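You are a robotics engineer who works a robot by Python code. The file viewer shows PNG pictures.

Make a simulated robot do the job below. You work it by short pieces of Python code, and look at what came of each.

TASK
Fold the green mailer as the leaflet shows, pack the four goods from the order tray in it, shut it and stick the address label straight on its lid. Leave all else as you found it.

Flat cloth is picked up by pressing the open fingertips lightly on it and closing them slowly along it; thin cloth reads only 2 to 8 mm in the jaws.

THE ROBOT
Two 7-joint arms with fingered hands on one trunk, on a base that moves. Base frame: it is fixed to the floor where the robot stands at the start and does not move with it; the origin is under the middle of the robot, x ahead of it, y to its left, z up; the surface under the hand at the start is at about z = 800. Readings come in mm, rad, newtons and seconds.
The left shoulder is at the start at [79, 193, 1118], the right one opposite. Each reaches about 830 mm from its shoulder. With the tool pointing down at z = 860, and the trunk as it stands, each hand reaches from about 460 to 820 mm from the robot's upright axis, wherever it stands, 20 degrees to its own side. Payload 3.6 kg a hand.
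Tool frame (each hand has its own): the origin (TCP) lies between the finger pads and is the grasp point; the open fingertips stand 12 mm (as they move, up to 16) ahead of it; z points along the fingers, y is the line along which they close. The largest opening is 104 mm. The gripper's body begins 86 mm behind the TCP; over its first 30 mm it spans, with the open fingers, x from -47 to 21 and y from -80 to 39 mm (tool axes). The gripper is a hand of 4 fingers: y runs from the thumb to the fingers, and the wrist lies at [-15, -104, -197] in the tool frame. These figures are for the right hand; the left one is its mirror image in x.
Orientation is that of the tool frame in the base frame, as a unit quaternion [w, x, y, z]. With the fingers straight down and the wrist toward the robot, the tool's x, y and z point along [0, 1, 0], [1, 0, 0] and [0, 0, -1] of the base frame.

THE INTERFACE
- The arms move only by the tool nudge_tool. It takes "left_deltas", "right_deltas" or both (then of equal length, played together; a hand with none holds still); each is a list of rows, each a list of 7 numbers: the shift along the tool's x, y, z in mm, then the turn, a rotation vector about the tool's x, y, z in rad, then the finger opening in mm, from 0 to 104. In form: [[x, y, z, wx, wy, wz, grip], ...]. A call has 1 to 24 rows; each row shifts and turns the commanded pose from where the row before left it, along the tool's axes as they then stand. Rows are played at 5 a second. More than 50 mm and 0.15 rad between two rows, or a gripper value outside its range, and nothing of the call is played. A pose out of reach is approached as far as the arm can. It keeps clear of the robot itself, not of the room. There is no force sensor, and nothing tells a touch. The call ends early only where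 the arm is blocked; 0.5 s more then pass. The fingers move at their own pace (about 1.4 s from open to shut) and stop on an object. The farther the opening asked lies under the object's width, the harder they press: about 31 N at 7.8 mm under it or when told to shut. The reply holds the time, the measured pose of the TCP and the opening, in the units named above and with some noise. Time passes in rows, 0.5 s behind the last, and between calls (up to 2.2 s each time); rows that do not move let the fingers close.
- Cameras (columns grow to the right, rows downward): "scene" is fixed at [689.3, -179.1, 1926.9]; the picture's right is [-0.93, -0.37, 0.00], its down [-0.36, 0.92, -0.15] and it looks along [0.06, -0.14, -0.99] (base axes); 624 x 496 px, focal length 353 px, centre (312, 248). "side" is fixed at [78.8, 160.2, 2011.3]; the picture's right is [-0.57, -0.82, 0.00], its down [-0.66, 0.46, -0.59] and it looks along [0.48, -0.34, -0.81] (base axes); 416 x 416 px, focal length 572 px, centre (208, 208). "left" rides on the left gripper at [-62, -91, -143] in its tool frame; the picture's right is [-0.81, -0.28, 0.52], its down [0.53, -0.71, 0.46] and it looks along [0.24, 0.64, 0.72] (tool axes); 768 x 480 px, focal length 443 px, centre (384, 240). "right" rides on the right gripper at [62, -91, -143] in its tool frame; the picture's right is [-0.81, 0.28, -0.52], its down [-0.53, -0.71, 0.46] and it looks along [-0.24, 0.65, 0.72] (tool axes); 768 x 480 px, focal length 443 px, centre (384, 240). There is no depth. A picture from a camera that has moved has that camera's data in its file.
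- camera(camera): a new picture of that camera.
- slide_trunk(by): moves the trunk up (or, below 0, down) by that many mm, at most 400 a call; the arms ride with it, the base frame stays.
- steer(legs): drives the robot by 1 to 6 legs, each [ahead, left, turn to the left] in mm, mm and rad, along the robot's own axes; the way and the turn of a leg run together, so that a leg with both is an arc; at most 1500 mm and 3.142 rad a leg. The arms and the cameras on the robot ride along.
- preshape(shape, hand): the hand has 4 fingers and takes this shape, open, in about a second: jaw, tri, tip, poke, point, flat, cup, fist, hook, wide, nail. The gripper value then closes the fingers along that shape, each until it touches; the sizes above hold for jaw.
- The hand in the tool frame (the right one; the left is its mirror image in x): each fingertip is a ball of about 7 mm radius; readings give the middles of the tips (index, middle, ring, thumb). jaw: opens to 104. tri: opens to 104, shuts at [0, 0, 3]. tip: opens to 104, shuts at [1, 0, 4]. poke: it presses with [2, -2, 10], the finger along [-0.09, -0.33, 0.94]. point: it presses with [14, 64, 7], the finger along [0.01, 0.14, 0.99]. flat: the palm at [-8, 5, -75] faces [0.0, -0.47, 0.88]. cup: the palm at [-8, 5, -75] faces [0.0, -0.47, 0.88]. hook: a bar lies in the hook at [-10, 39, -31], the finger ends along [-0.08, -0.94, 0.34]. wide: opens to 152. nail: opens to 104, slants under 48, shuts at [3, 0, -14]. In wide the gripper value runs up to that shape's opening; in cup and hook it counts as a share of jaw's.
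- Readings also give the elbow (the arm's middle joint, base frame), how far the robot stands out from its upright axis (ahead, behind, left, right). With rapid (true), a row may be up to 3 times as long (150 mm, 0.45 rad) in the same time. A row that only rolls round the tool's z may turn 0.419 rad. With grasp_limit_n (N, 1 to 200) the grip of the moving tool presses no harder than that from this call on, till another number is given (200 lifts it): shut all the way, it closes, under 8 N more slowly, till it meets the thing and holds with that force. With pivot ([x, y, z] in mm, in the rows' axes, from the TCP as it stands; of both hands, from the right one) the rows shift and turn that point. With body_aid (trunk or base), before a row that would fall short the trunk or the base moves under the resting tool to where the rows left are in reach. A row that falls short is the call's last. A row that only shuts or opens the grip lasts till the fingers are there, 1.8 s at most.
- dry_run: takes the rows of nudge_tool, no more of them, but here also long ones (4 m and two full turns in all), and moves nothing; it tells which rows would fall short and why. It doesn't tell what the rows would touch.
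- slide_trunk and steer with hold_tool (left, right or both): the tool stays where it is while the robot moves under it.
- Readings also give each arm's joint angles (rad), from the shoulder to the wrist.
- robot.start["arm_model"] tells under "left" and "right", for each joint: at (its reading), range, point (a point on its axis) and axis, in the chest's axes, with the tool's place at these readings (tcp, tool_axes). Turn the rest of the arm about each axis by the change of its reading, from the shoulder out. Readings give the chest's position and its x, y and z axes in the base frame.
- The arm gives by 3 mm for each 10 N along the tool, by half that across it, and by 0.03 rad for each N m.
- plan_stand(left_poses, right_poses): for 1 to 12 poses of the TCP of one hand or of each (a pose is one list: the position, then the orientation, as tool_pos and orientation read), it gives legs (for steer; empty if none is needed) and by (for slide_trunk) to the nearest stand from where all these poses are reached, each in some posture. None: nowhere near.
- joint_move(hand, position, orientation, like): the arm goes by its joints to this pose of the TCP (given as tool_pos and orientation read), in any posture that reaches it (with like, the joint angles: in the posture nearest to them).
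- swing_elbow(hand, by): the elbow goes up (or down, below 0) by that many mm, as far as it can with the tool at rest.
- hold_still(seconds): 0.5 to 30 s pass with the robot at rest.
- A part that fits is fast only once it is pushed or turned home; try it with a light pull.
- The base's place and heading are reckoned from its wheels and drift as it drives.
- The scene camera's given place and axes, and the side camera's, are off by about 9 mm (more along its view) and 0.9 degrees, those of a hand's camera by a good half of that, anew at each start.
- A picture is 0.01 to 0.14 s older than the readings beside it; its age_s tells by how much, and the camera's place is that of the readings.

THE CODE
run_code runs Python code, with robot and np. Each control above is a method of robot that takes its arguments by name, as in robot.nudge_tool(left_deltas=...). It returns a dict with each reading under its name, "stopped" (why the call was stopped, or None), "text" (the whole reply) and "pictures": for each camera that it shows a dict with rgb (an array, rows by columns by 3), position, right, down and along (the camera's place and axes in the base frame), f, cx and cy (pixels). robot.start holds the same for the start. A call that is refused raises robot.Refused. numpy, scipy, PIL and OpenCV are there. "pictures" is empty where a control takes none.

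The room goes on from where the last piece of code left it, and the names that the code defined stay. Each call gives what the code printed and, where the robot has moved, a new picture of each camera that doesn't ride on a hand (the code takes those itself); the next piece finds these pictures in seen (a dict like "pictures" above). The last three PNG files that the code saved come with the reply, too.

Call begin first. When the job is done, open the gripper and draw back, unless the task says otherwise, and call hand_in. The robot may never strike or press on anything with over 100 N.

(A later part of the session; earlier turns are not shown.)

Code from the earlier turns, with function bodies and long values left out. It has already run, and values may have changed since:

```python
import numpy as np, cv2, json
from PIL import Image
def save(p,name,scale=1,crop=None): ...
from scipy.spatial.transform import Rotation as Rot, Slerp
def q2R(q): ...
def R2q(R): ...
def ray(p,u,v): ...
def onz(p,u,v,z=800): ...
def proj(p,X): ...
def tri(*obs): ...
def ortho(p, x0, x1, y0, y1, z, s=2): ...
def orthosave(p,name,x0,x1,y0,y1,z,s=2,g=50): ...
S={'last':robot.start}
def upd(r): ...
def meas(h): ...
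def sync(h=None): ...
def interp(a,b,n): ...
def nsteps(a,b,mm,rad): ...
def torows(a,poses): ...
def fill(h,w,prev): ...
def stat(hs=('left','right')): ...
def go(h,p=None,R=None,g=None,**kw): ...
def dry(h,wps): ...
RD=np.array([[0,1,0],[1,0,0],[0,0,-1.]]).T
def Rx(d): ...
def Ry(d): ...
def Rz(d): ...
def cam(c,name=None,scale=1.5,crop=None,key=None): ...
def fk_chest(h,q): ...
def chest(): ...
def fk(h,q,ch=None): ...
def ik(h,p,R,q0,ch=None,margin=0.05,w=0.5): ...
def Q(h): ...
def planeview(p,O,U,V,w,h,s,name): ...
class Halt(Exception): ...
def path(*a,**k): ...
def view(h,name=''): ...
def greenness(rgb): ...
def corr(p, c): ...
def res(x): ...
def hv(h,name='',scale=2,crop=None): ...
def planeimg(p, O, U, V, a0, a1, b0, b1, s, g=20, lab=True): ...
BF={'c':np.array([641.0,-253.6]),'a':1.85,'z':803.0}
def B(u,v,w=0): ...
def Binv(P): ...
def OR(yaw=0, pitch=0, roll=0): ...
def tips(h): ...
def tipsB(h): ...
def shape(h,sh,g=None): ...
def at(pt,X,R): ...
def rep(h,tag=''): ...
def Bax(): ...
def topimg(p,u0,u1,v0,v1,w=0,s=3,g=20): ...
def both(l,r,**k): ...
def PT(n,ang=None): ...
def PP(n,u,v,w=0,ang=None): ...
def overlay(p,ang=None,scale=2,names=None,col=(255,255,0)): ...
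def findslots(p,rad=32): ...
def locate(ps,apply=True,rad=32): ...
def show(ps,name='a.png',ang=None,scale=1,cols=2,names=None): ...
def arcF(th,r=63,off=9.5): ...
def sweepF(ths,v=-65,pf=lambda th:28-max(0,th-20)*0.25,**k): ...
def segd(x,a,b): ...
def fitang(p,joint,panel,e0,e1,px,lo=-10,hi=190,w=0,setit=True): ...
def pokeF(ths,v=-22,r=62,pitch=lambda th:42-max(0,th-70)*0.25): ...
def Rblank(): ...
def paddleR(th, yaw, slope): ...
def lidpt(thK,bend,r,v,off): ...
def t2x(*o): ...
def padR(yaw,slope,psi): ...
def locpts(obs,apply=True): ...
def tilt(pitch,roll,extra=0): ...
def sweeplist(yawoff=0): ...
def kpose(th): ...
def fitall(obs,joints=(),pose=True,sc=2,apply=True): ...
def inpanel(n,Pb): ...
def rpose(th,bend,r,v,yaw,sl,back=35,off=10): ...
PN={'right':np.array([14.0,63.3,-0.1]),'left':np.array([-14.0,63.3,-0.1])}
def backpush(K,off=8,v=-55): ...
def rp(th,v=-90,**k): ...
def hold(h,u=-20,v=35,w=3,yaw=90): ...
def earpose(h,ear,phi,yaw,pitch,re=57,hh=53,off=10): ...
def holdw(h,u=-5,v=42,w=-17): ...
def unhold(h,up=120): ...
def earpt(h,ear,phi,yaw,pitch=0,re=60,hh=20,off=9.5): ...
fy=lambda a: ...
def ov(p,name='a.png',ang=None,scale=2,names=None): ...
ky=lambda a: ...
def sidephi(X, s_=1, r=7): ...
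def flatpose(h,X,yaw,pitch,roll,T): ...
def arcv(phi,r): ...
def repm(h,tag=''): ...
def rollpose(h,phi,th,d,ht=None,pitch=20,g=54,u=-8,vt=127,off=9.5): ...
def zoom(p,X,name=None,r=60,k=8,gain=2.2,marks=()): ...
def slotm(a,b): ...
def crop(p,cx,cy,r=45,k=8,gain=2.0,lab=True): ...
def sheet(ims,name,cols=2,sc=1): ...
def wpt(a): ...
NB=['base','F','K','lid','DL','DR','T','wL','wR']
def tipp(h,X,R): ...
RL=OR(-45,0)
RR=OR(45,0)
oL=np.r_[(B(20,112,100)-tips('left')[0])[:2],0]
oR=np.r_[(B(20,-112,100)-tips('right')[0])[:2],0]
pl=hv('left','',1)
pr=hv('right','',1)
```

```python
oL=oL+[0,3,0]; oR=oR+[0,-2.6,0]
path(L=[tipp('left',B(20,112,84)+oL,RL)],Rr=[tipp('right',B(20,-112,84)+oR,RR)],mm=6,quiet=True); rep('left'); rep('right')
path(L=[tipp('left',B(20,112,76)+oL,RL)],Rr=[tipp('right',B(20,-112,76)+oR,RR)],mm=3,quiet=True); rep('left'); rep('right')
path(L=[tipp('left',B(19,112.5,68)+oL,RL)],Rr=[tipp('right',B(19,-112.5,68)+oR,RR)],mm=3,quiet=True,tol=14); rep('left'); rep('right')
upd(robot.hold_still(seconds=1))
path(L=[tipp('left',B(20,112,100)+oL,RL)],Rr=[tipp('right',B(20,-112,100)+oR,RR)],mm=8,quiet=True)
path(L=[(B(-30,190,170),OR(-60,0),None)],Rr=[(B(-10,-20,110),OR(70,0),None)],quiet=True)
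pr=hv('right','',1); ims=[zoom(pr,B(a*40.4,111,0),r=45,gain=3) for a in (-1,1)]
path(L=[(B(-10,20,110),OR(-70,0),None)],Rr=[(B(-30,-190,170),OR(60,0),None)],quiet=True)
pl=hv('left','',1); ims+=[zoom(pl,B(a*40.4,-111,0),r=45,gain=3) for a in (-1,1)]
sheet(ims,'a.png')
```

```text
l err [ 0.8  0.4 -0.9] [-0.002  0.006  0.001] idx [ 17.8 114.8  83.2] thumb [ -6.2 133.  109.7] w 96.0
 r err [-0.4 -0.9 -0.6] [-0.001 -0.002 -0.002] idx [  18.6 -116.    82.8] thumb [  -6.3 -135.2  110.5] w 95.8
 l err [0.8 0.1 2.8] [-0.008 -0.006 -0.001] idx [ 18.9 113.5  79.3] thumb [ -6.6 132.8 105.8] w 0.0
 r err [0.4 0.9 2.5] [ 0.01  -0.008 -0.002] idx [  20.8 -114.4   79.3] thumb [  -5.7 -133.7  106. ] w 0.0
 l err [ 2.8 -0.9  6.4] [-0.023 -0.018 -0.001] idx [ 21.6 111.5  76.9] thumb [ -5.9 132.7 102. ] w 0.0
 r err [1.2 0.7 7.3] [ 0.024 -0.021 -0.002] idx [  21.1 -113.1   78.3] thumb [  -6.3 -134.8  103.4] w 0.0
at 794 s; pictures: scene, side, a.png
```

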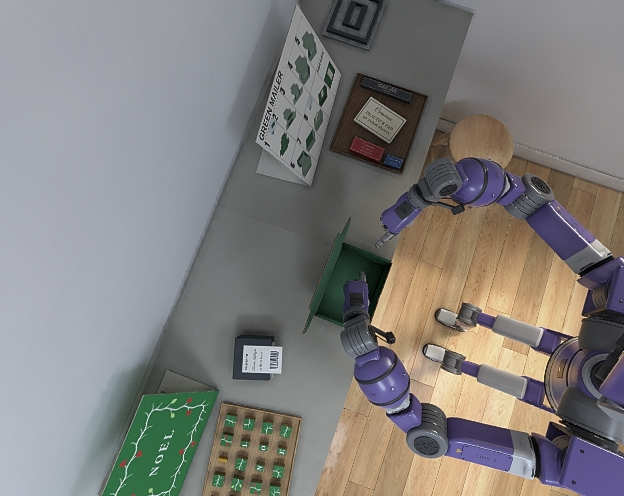

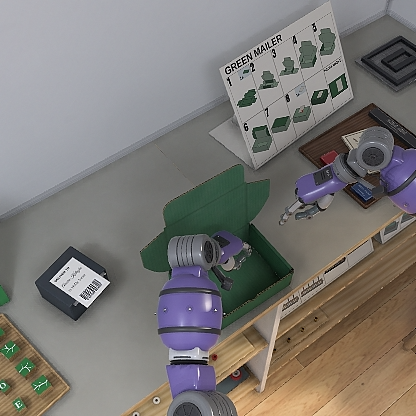

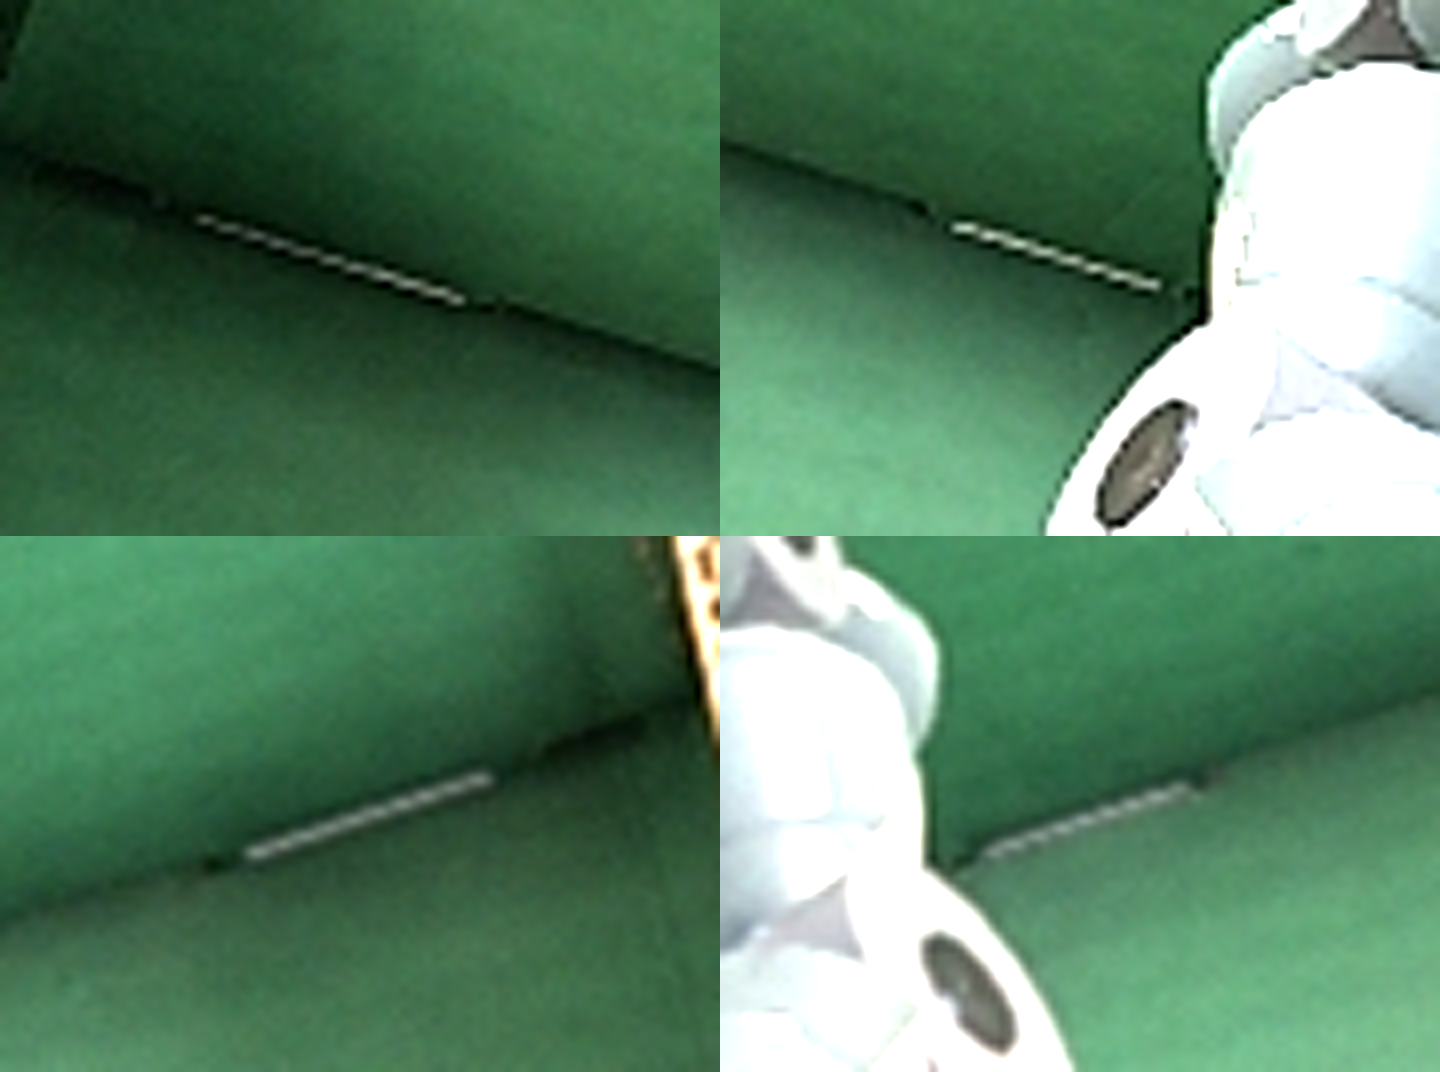

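```python
sc=seen['scene']
Image.fromarray(crop(sc,480,240,r=140,k=4,gain=1.0)).save('a.png')
print(S['last']['text'])
```

```text
time: 794.5
left_tool_pos: [563.8, -234.8, 911.6]
left_orientation: [-0.001, 0.985, 0.174, 0.0]
left_width: 96.2
left_shape: point
left_fingertips: [[-13.6, 61.3, -0.1], [10.4, -7.7, -57.3], [25.3, -10.2, -61.8], [-18.4, 31.5, -26.7]]
left_joint angles: [1.754, 0.318, -0.913, 1.147, 1.37, -1.342, -0.588]
left_elbow: [296.9, 11.0, 1034.5]
right_tool_pos: [544.1, -445.7, 971.9]
right_orientation: [0.001, 0.261, 0.965, 0.002]
right_width: 95.9
right_shape: point
right_fingertips: [[14.2, 63.5, -0.5], [-9.5, -7.1, -56.5], [-25.0, -10.0, -63.0], [18.0, 30.6, -27.2]]
right_joint angles: [1.724, 0.689, -0.738, 1.37, 1.463, -1.484, -0.527]
right_elbow: [253.2, -634.1, 1049.0]
left joints allow a turn about the tool's z of: [0.524, -2.618]
right joints allow a turn about the tool's z of: [3.316, -1.047]
trunk travel left (down, up): [-358.0, 178.0]
robot x, y, heading: [-66.6, -256.0, 0.004]
stands out: [683.0, 271.0, 347.0, 452.0]
chest position: [-5.6, -258.8, 1136.5]
chest axes: [[0.8561, 0.0045, -0.5168], [-0.0052, 1.0, 0.0], [0.5167, 0.0027, 0.8561]]
at 794 s; pictures: a.png
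```

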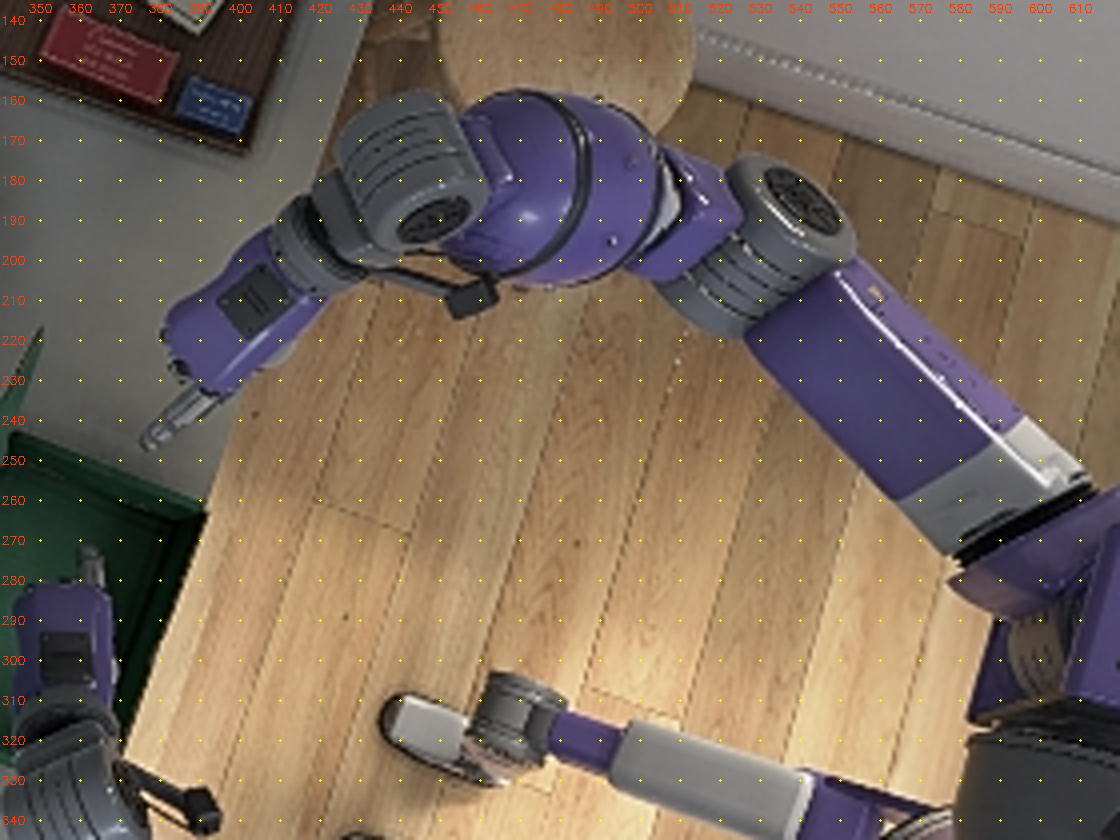

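```python
for n,px,z in [('leg1',(415,206),0),('leg2',(478,203),0),('toeR',(440,310),30),('toeL',(428,358),30),('wall',(520,160),0),('wall2',(615,188),0),('seat',(482,146),600),('seatedge',(473,176),600)]:
    print(n,onz(sc,*px,z).round(0))
# stool legs from the last left-hand pictures
p=hv('left','a.png',2)
```

```text
leg1 [ 345. -887.    0.]
leg2 [   20. -1033.     0.]
toeR [  43. -387.   30.]
toeL [  23. -131.   30.]
wall [ -129. -1365.     0.]
wall2 [ -677. -1401.     0.]
seat [ 283. -997.  600.]
seatedge [ 279. -865.  600.]
at 794 s; pictures: a.png
```

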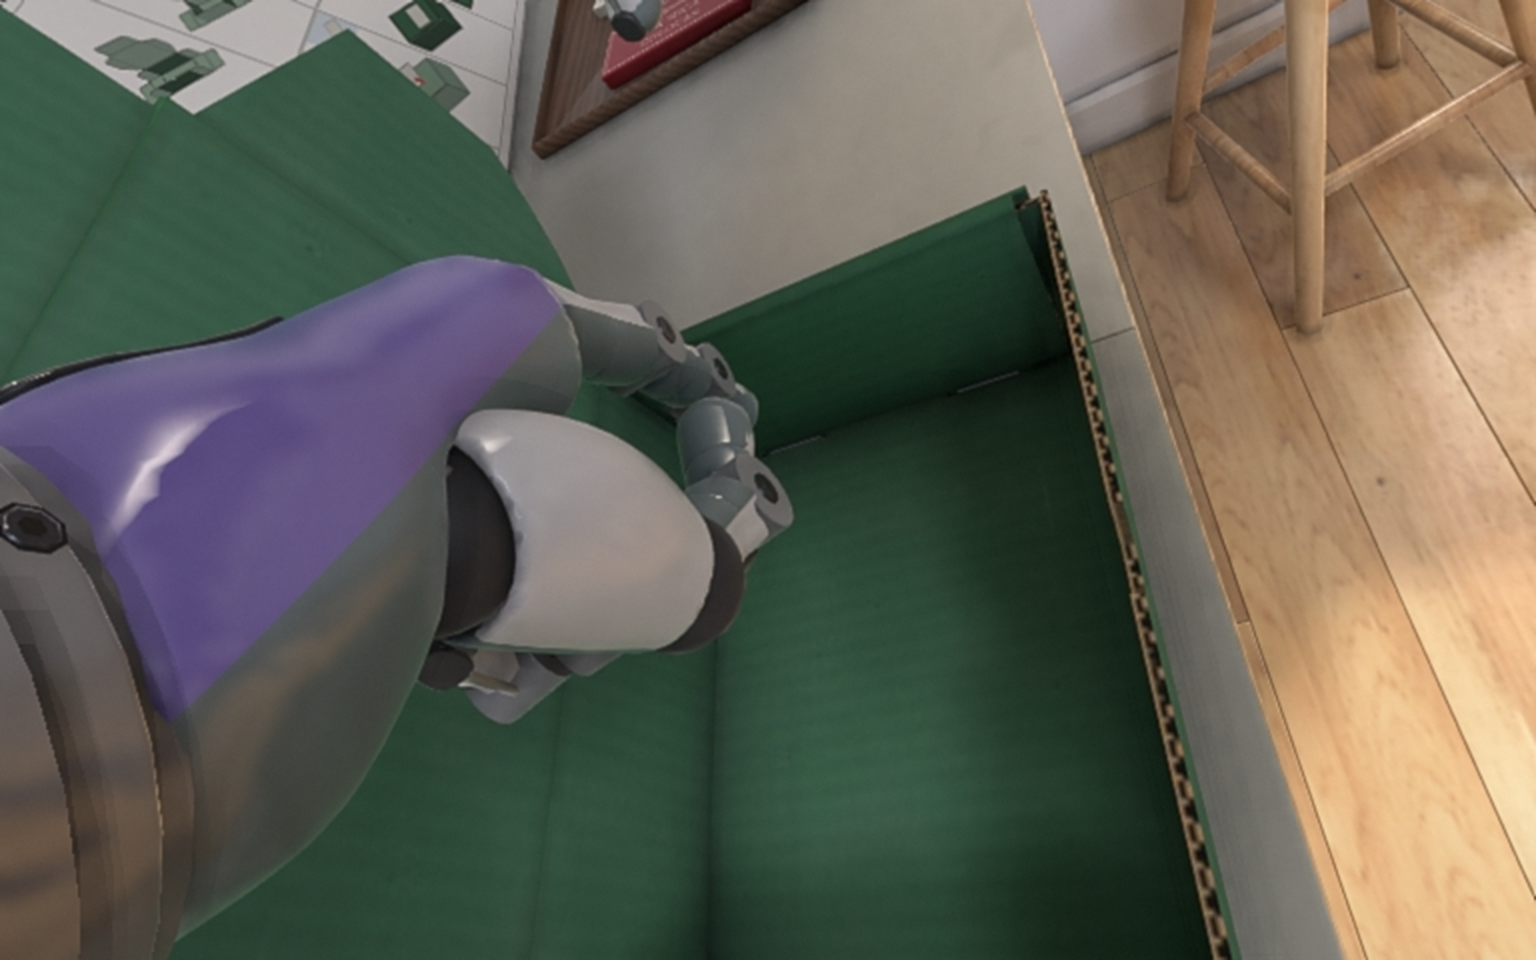

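```python
path(L=[([430,-60,1010],Rz(-30)@RD,None)],Rr=[([450,-500,1020],Rz(45)@RD,None)],quiet=True)
shape('right','wide',130)
upd(robot.steer(legs=[[0,-290,0],[110,0,0]])); print(S['last']['stopped']); sync('left'); sync('right')
print([l for l in S['last']['text'].split('\n') if l.startswith(('robot x','chest p','stands'))]); stat()
go('right',[640,-860,960],Rz(75)@RD,quiet=True)
g1=hv('right','a.png',2)
go('right',[560,-900,980],Rz(10)@RD,quiet=True)
g2=hv('right','b.png',2)
```

```text
None
['robot x, y, heading: [41.2, -557.7, 0.006]', 'stands out: [598.0, 271.0, 526.0, 532.0]', 'chest position: [103.6, -556.6, 1134.9]']
left pos [ 540.  -356.6 1007.6] err [0. 0. 0.] rot err [0. 0. 0.] w 96.2 point elbow [284.6, -106.0, 1058.0] q [1.628, 1.019, -0.682, 2.079, 1.325, -1.491, 0.363]
right pos [ 558.3 -796.4 1019.6] err [0. 0. 0.] rot err [0. 0. 0.] w 130.2 wide elbow [283.4, -1009.6, 1063.5] q [1.618, 1.047, -0.609, 1.855, 1.536, -1.491, -0.105]
at 807 s; pictures: scene, side, a.png, b.png
```

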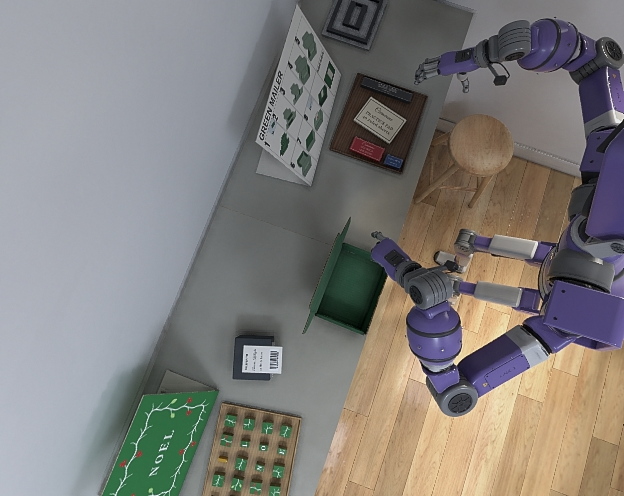

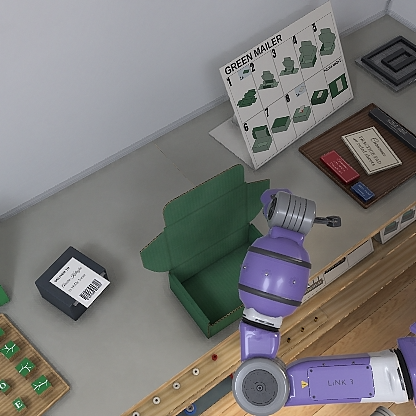

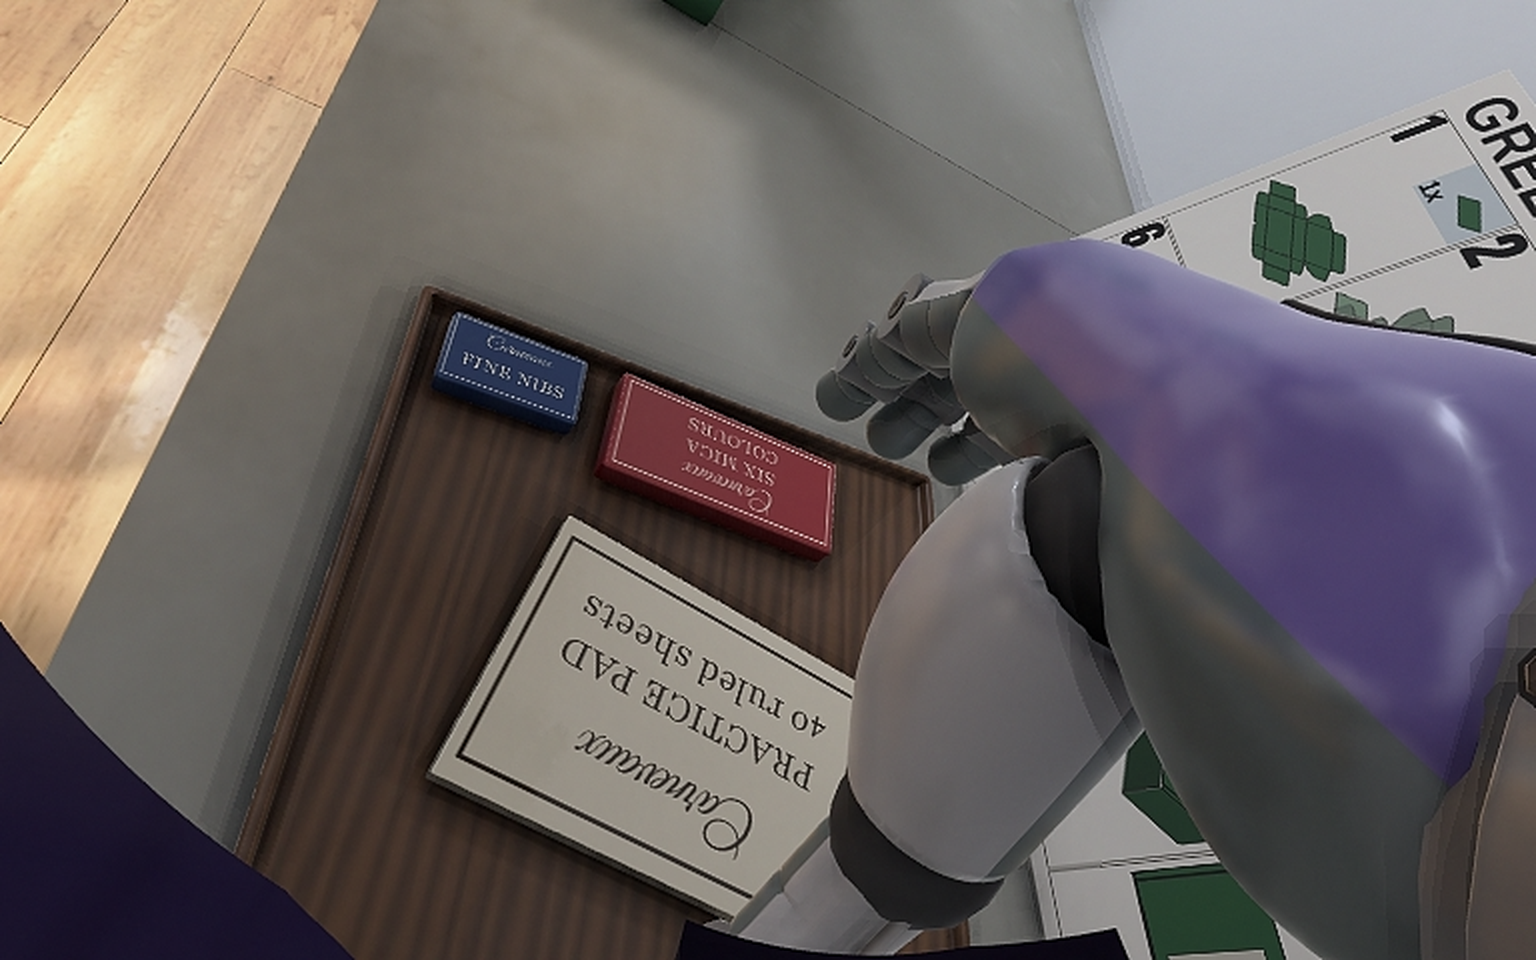

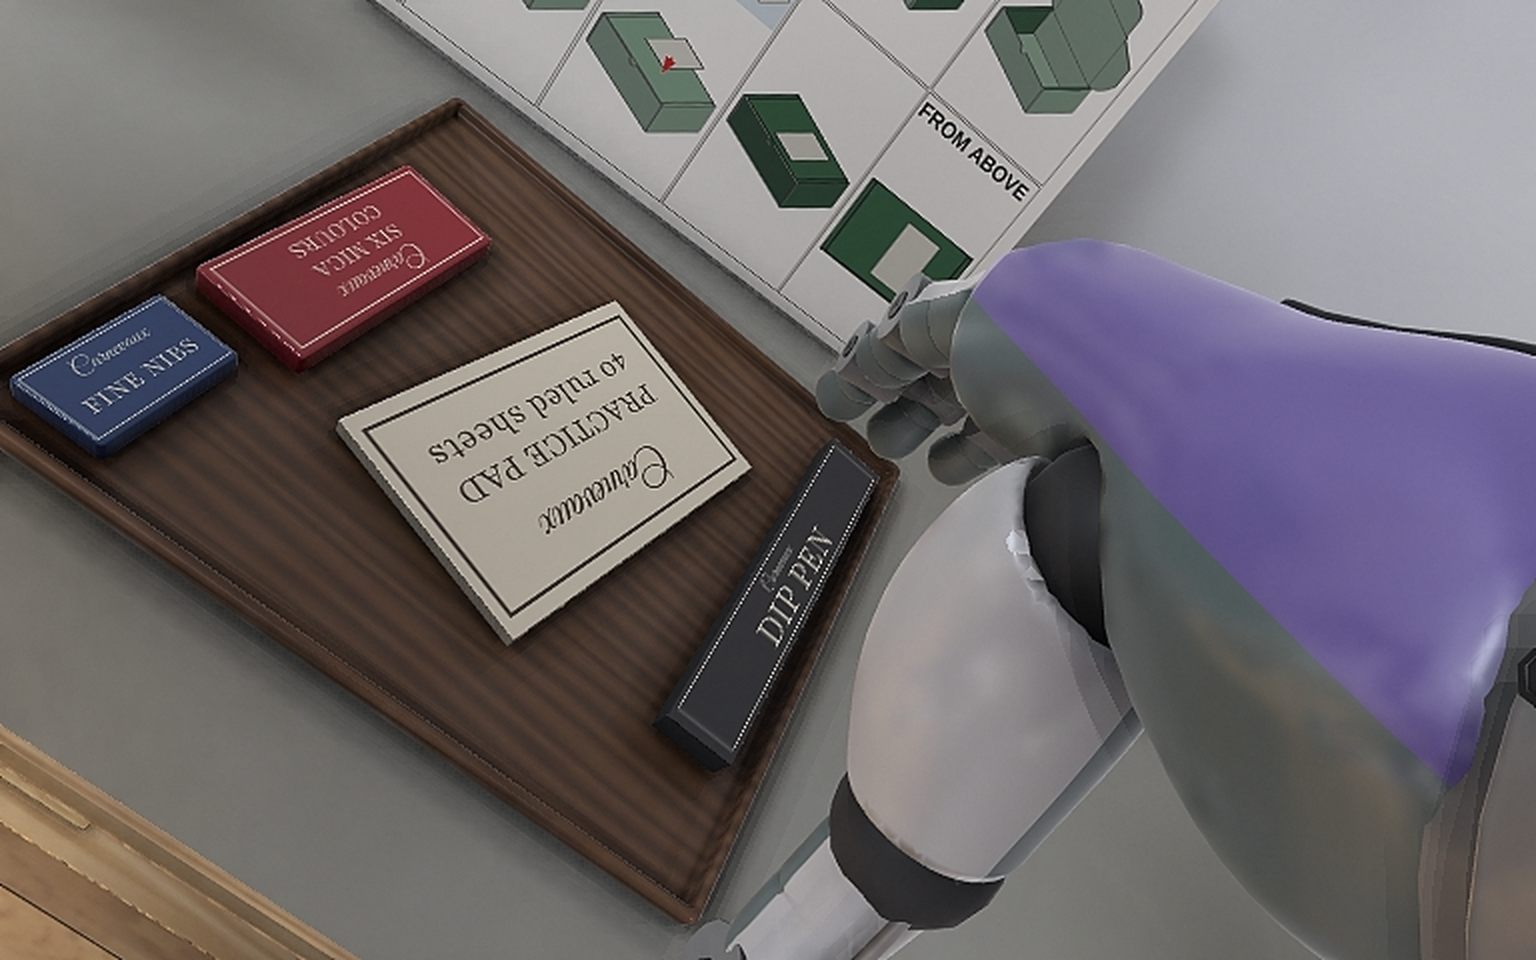

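```python
go('right',[600,-1000,950],Rz(40)@RD,quiet=True)
g3=hv('right','a.png',2)
go('right',[560,-830,1010],Rz(-10)@Ry(-25)@RD,quiet=True)
g4=hv('right','b.png',2)
for n,a,b in [('pad NL',(570,516),(337,418)),('pad NR',(427,772),(511,639)),('red1',(626,377),(201,267)),('red2',(604,463),(297,350)),('red3',(829,548),(488,240)),('red4',(835,462),(410,169)),('tin1',(457,314),(12,380)),('tin2',(435,373),(97,441)),('tin3',(577,421),(234,351)),('tin4',(586,362),(164,298)),('tray',(428,287),(0,0))][:-1]:
    print(n,t2x((g1,*a),(g2,*b)))
```

```text
pad NL (array([ 630.1, -757.3,  814.2]), np.float64(0.8))
pad NR (array([ 604.1, -859. ,  816.2]), np.float64(1.1))
red1 (array([ 639.5, -686.3,  819.1]), np.float64(1.3))
red2 (array([ 638.5, -730.4,  817.7]), np.float64(2.1))
red3 (array([ 741.7, -736.5,  822.3]), np.float64(0.3))
red4 (array([ 741.1, -692.7,  825.3]), np.float64(1.0))
tin1 (array([ 567.9, -688.7,  817.4]), np.float64(0.6))
tin2 (array([ 568.1, -720. ,  819. ]), np.float64(1.6))
tin3 (array([ 623.2, -717.4,  818. ]), np.float64(0.2))
tin4 (array([ 620.2, -690.5,  821.8]), np.float64(0.1))
at 811 s; pictures: scene, side, a.png, b.png
```

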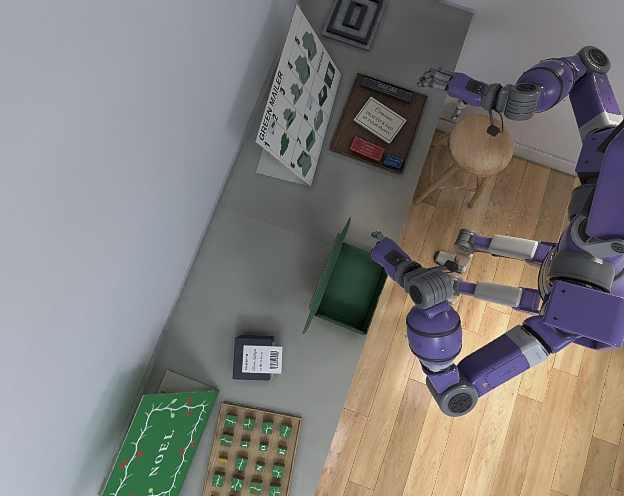

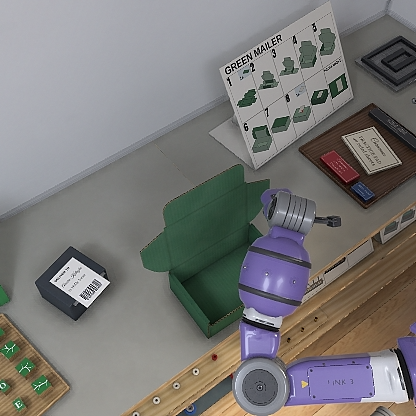

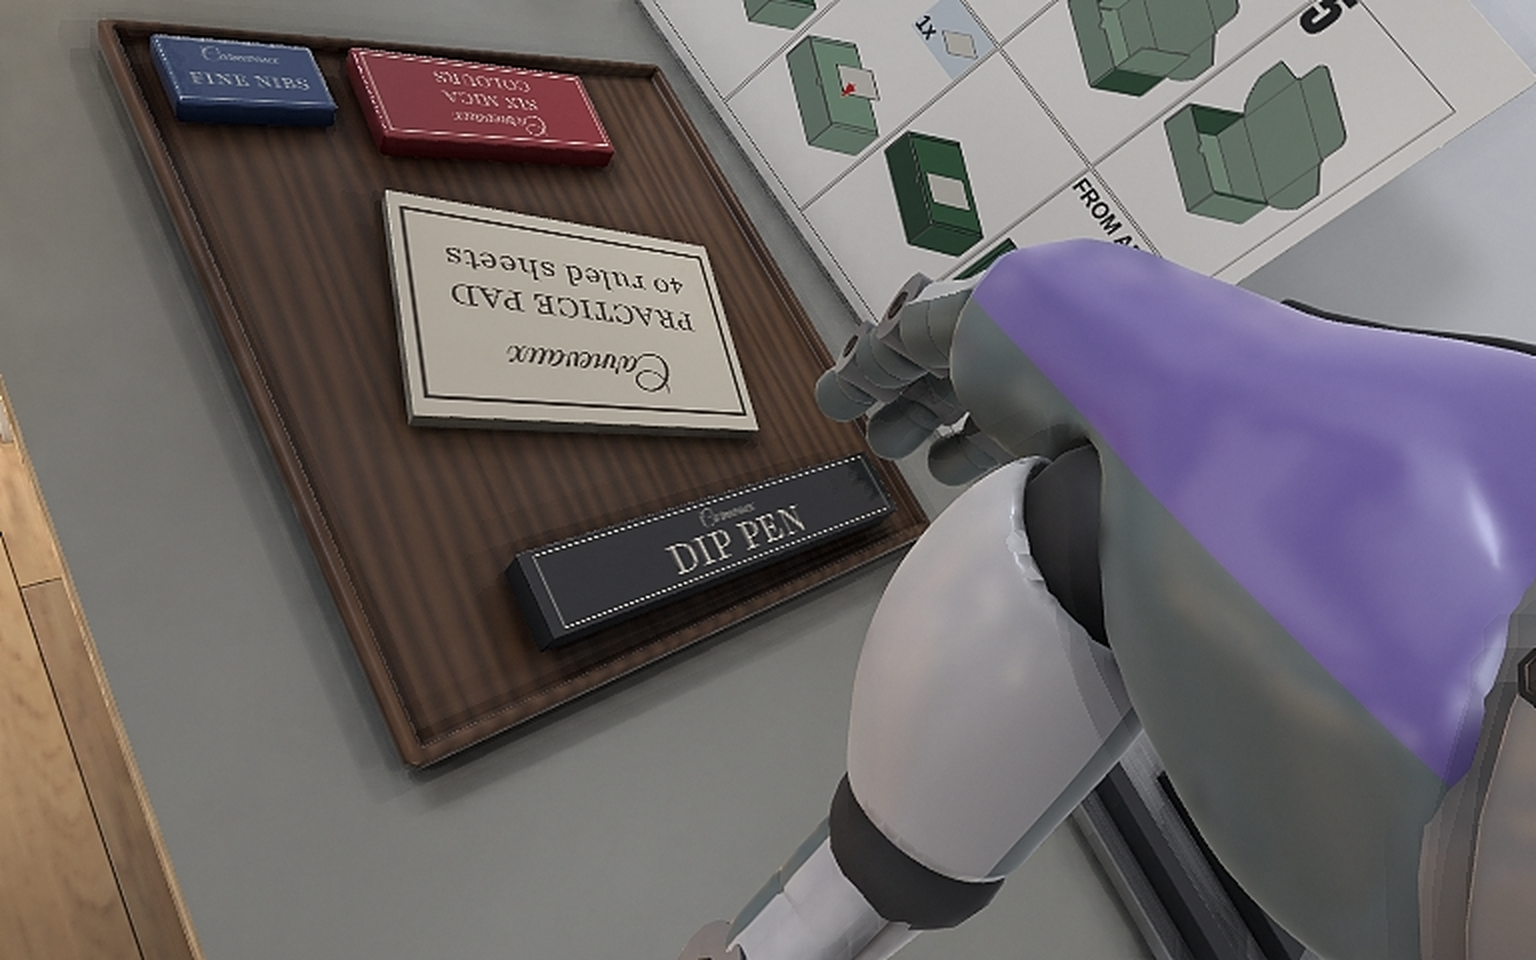

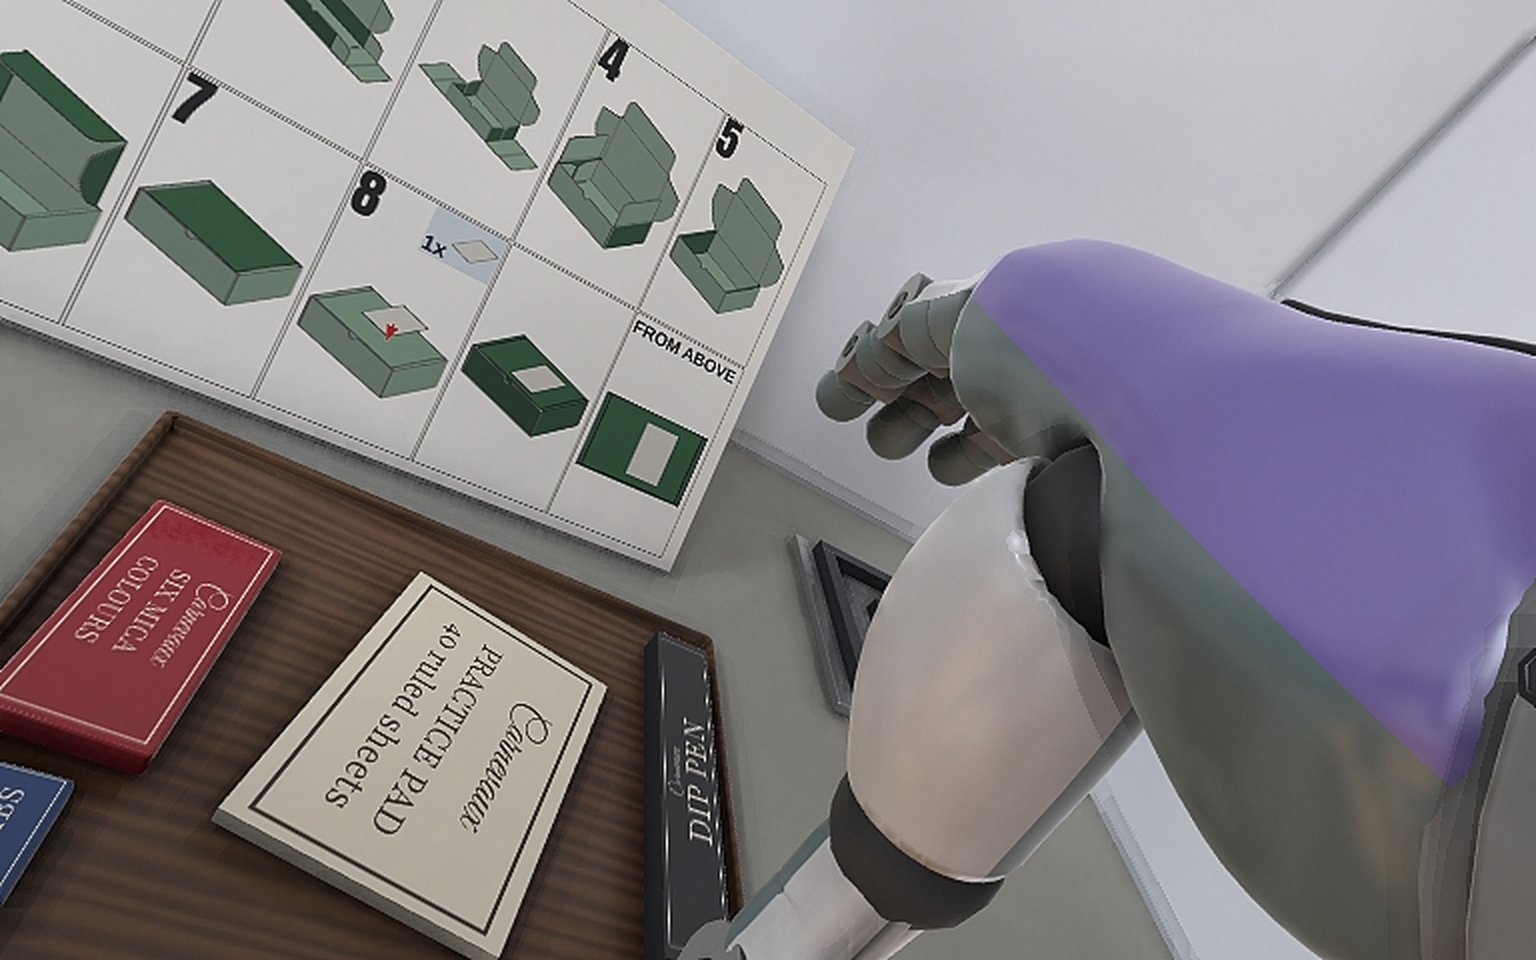

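```python
PAD=[t2x((g1,570,516),(g2,337,418),(g3,387,190),(g4,219,806)),t2x((g1,427,772),(g2,511,639),(g3,413,416),(g4,499,957)),t2x((g2,752,467),(g3,758,429),(g4,608,688)),t2x((g2,616,301),(g3,705,245),(g4,423,571))]
print(PAD)
PEN=[t2x((g2,677,706),(g3,533,557)),t2x((g2,733,749),(g3,567,627)),t2x((g2,876,481),(g3,889,505)),t2x((g2,837,447),(g3,862,456))]
print(PEN); print('pen bottom',t2x((g2,654,723),(g3,506,570)))
print('pad bottom',t2x((g2,509,647),(g3,408,425),(g1,426,779)),t2x((g2,335,429),(g4,212,821),(g3,381,202)))
print('tray corner',t2x((g2,457,99),(g3,659,66),(g4,167,411)),t2x((g2,694,924),(g3,415,768)))
Image.fromarray(planeimg(g3,[0,0,816],[0,1,0],[1,0,0],-660,-1000,830,540,3.5)).save('a.png')
Image.fromarray(planeimg(g1,[0,0,818],[0,1,0],[1,0,0],-660,-900,830,540,3.5)).save('b.png')
```

```text
[(array([ 629.9, -758.4,  815. ]), np.float64(1.4)), (array([ 604.5, -859.9,  815.6]), np.float64(1.8)), (array([ 746.6, -894.6,  816.8]), np.float64(1.0)), (array([ 771.3, -793.7,  817.1]), np.float64(0.6))]
[(array([ 623.8, -924. ,  818.7]), np.float64(0.6)), (array([ 624. , -951.6,  820.5]), np.float64(0.3)), (array([ 788.3, -948.7,  825.8]), np.float64(0.2)), (array([ 789.7, -922.4,  824.3]), np.float64(0.1))]
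pen bottom (array([ 617.9, -922.4,  807.5]), np.float64(0.6))
pad bottom (array([ 605.2, -860. ,  807.6]), np.float64(0.6)) (array([ 629.3, -759. ,  808.2]), np.float64(1.3))
tray corner (array([ 811.4, -666.1,  810.7]), np.float64(0.5)) (array([ 567.3, -974.3,  808.1]), np.float64(0.4))
at 811 s; pictures: a.png, b.png
```

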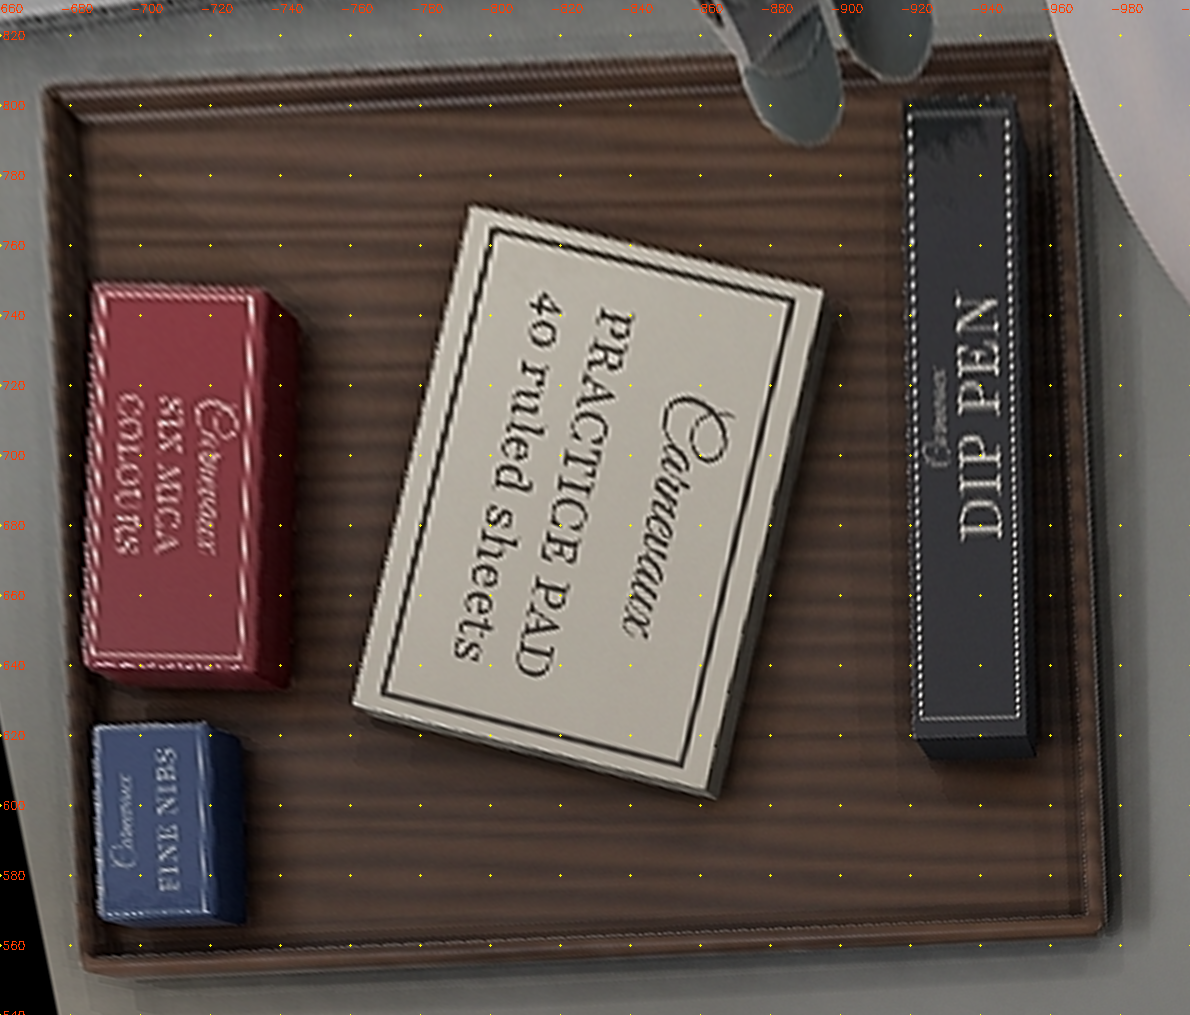

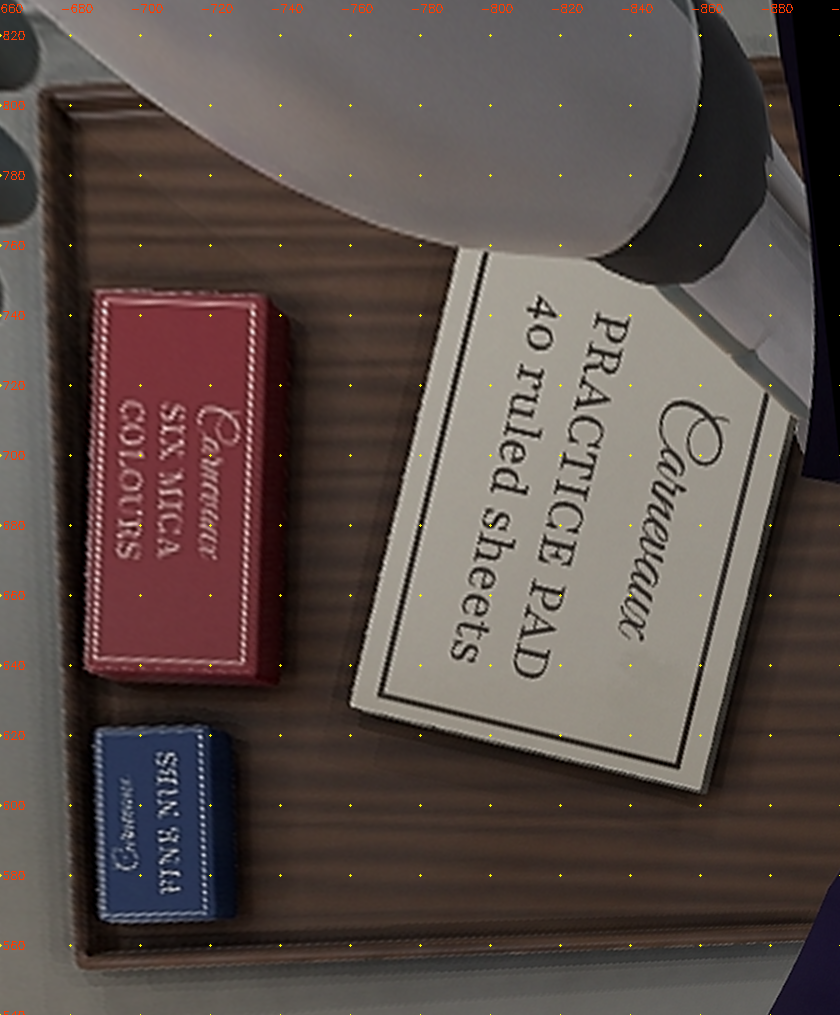

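```python
Rp=Rz(76.1)@RD; cp=np.array([685.2,-825.9,0])
go('right',[600,-840,950],Rz(50)@RD,quiet=True)
d=dry('right',[(cp+[0,0,880],Rp,None),(cp+[0,0,812],Rp,None)])
print(robot.plan_stand(right_poses=[list(cp+[0,0,z])+list(np.roll(Rot.from_matrix(Rp).as_quat(),1)) for z in (812,900)])['text'])
```

```text
every row is in reach
right fingertips at the last pose, as now bent (base frame): [[696.0, -755.0, 816.0], [713.0, -758.0, 815.0], [729.0, -762.0, 819.0], [667.0, -895.0, 817.0]]
legs: [[150.0, 0.0, 0.0]]
by: 0.0
at 814 s; pictures: scene, side
```

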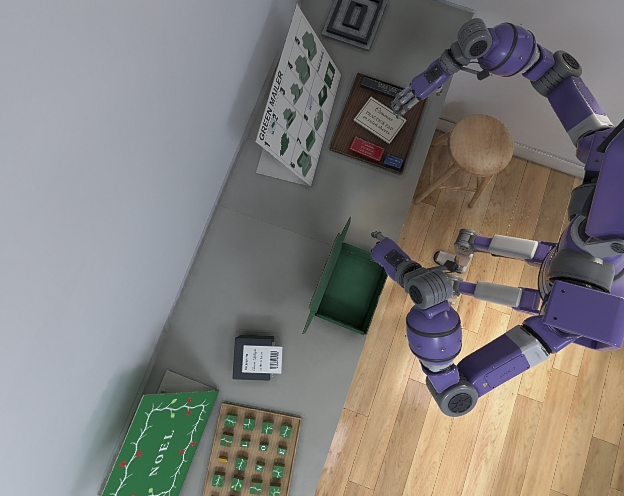

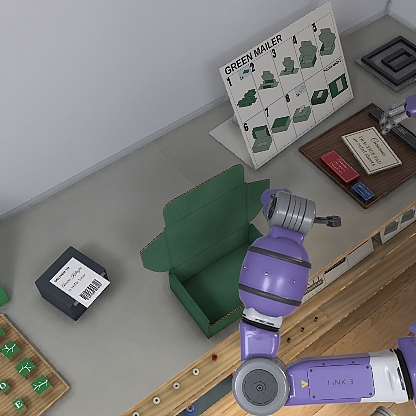

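```python
path(L=[([440,-330,1020],Rz(-45)@RD,None)],Rr=[([560,-830,950],Rz(50)@RD,None)],quiet=True)
upd(robot.steer(legs=[[60,0,0]])); print(S['last']['stopped']); sync('left'); sync('right')
print([l for l in S['last']['text'].split('\n') if l.startswith(('robot x','chest p','stands'))])
go('right',cp+[0,0,870],Rp,105,quiet=True); upd(robot.hold_still(seconds=0.5)); print(S['last']['right_fingertips'],S['last']['right_width'])
go('right',g=122,quiet=True); print(S['last']['right_fingertips'],S['last']['right_width']); stat(['right'])
def marks(p,pts,name=None,scale=2,gain=1.0,close=True):
    im=np.clip(cv2.resize(np.asarray(p['rgb']).astype(np.float32),None,fx=scale,fy=scale,interpolation=cv2.INTER_CUBIC)*gain,0,255).astype(np.uint8)
    for X in pts:
        c=proj(p,np.array(X,float))*scale; cv2.circle(im,(int(c[0]),int(c[1])),3,(255,255,0),1)
    if name: Image.fromarray(im).save(name)
    return im
g5=hv('right','',1); marks(g5,[x[0] for x in PAD],'a.png')
```

```text
None
['robot x, y, heading: [103.1, -557.7, 0.003]', 'stands out: [596.0, 272.0, 569.0, 543.0]', 'chest position: [162.5, -555.6, 1132.9]']
[[5.7, 59.3, 2.6], [-10.5, 59.0, 2.9], [-28.5, 60.0, -0.7], [-0.6, -60.3, 0.8]] 106.3
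[[5.5, 64.2, 0.8], [-11.5, 68.0, -2.2], [-27.5, 69.2, -5.2], [1.7, -69.5, -3.4]] 119.0
right pos [ 683.8 -824.9  869.5] err [-1.4  1.  -0.5] rot err [ 0.004 -0.    -0.004] w 119.0 wide elbow [388.1, -956.6, 1016.8] q [1.543, 0.806, -0.717, 1.211, 1.635, -1.497, -1.096]
at 819 s; pictures: scene, side, a.png
```

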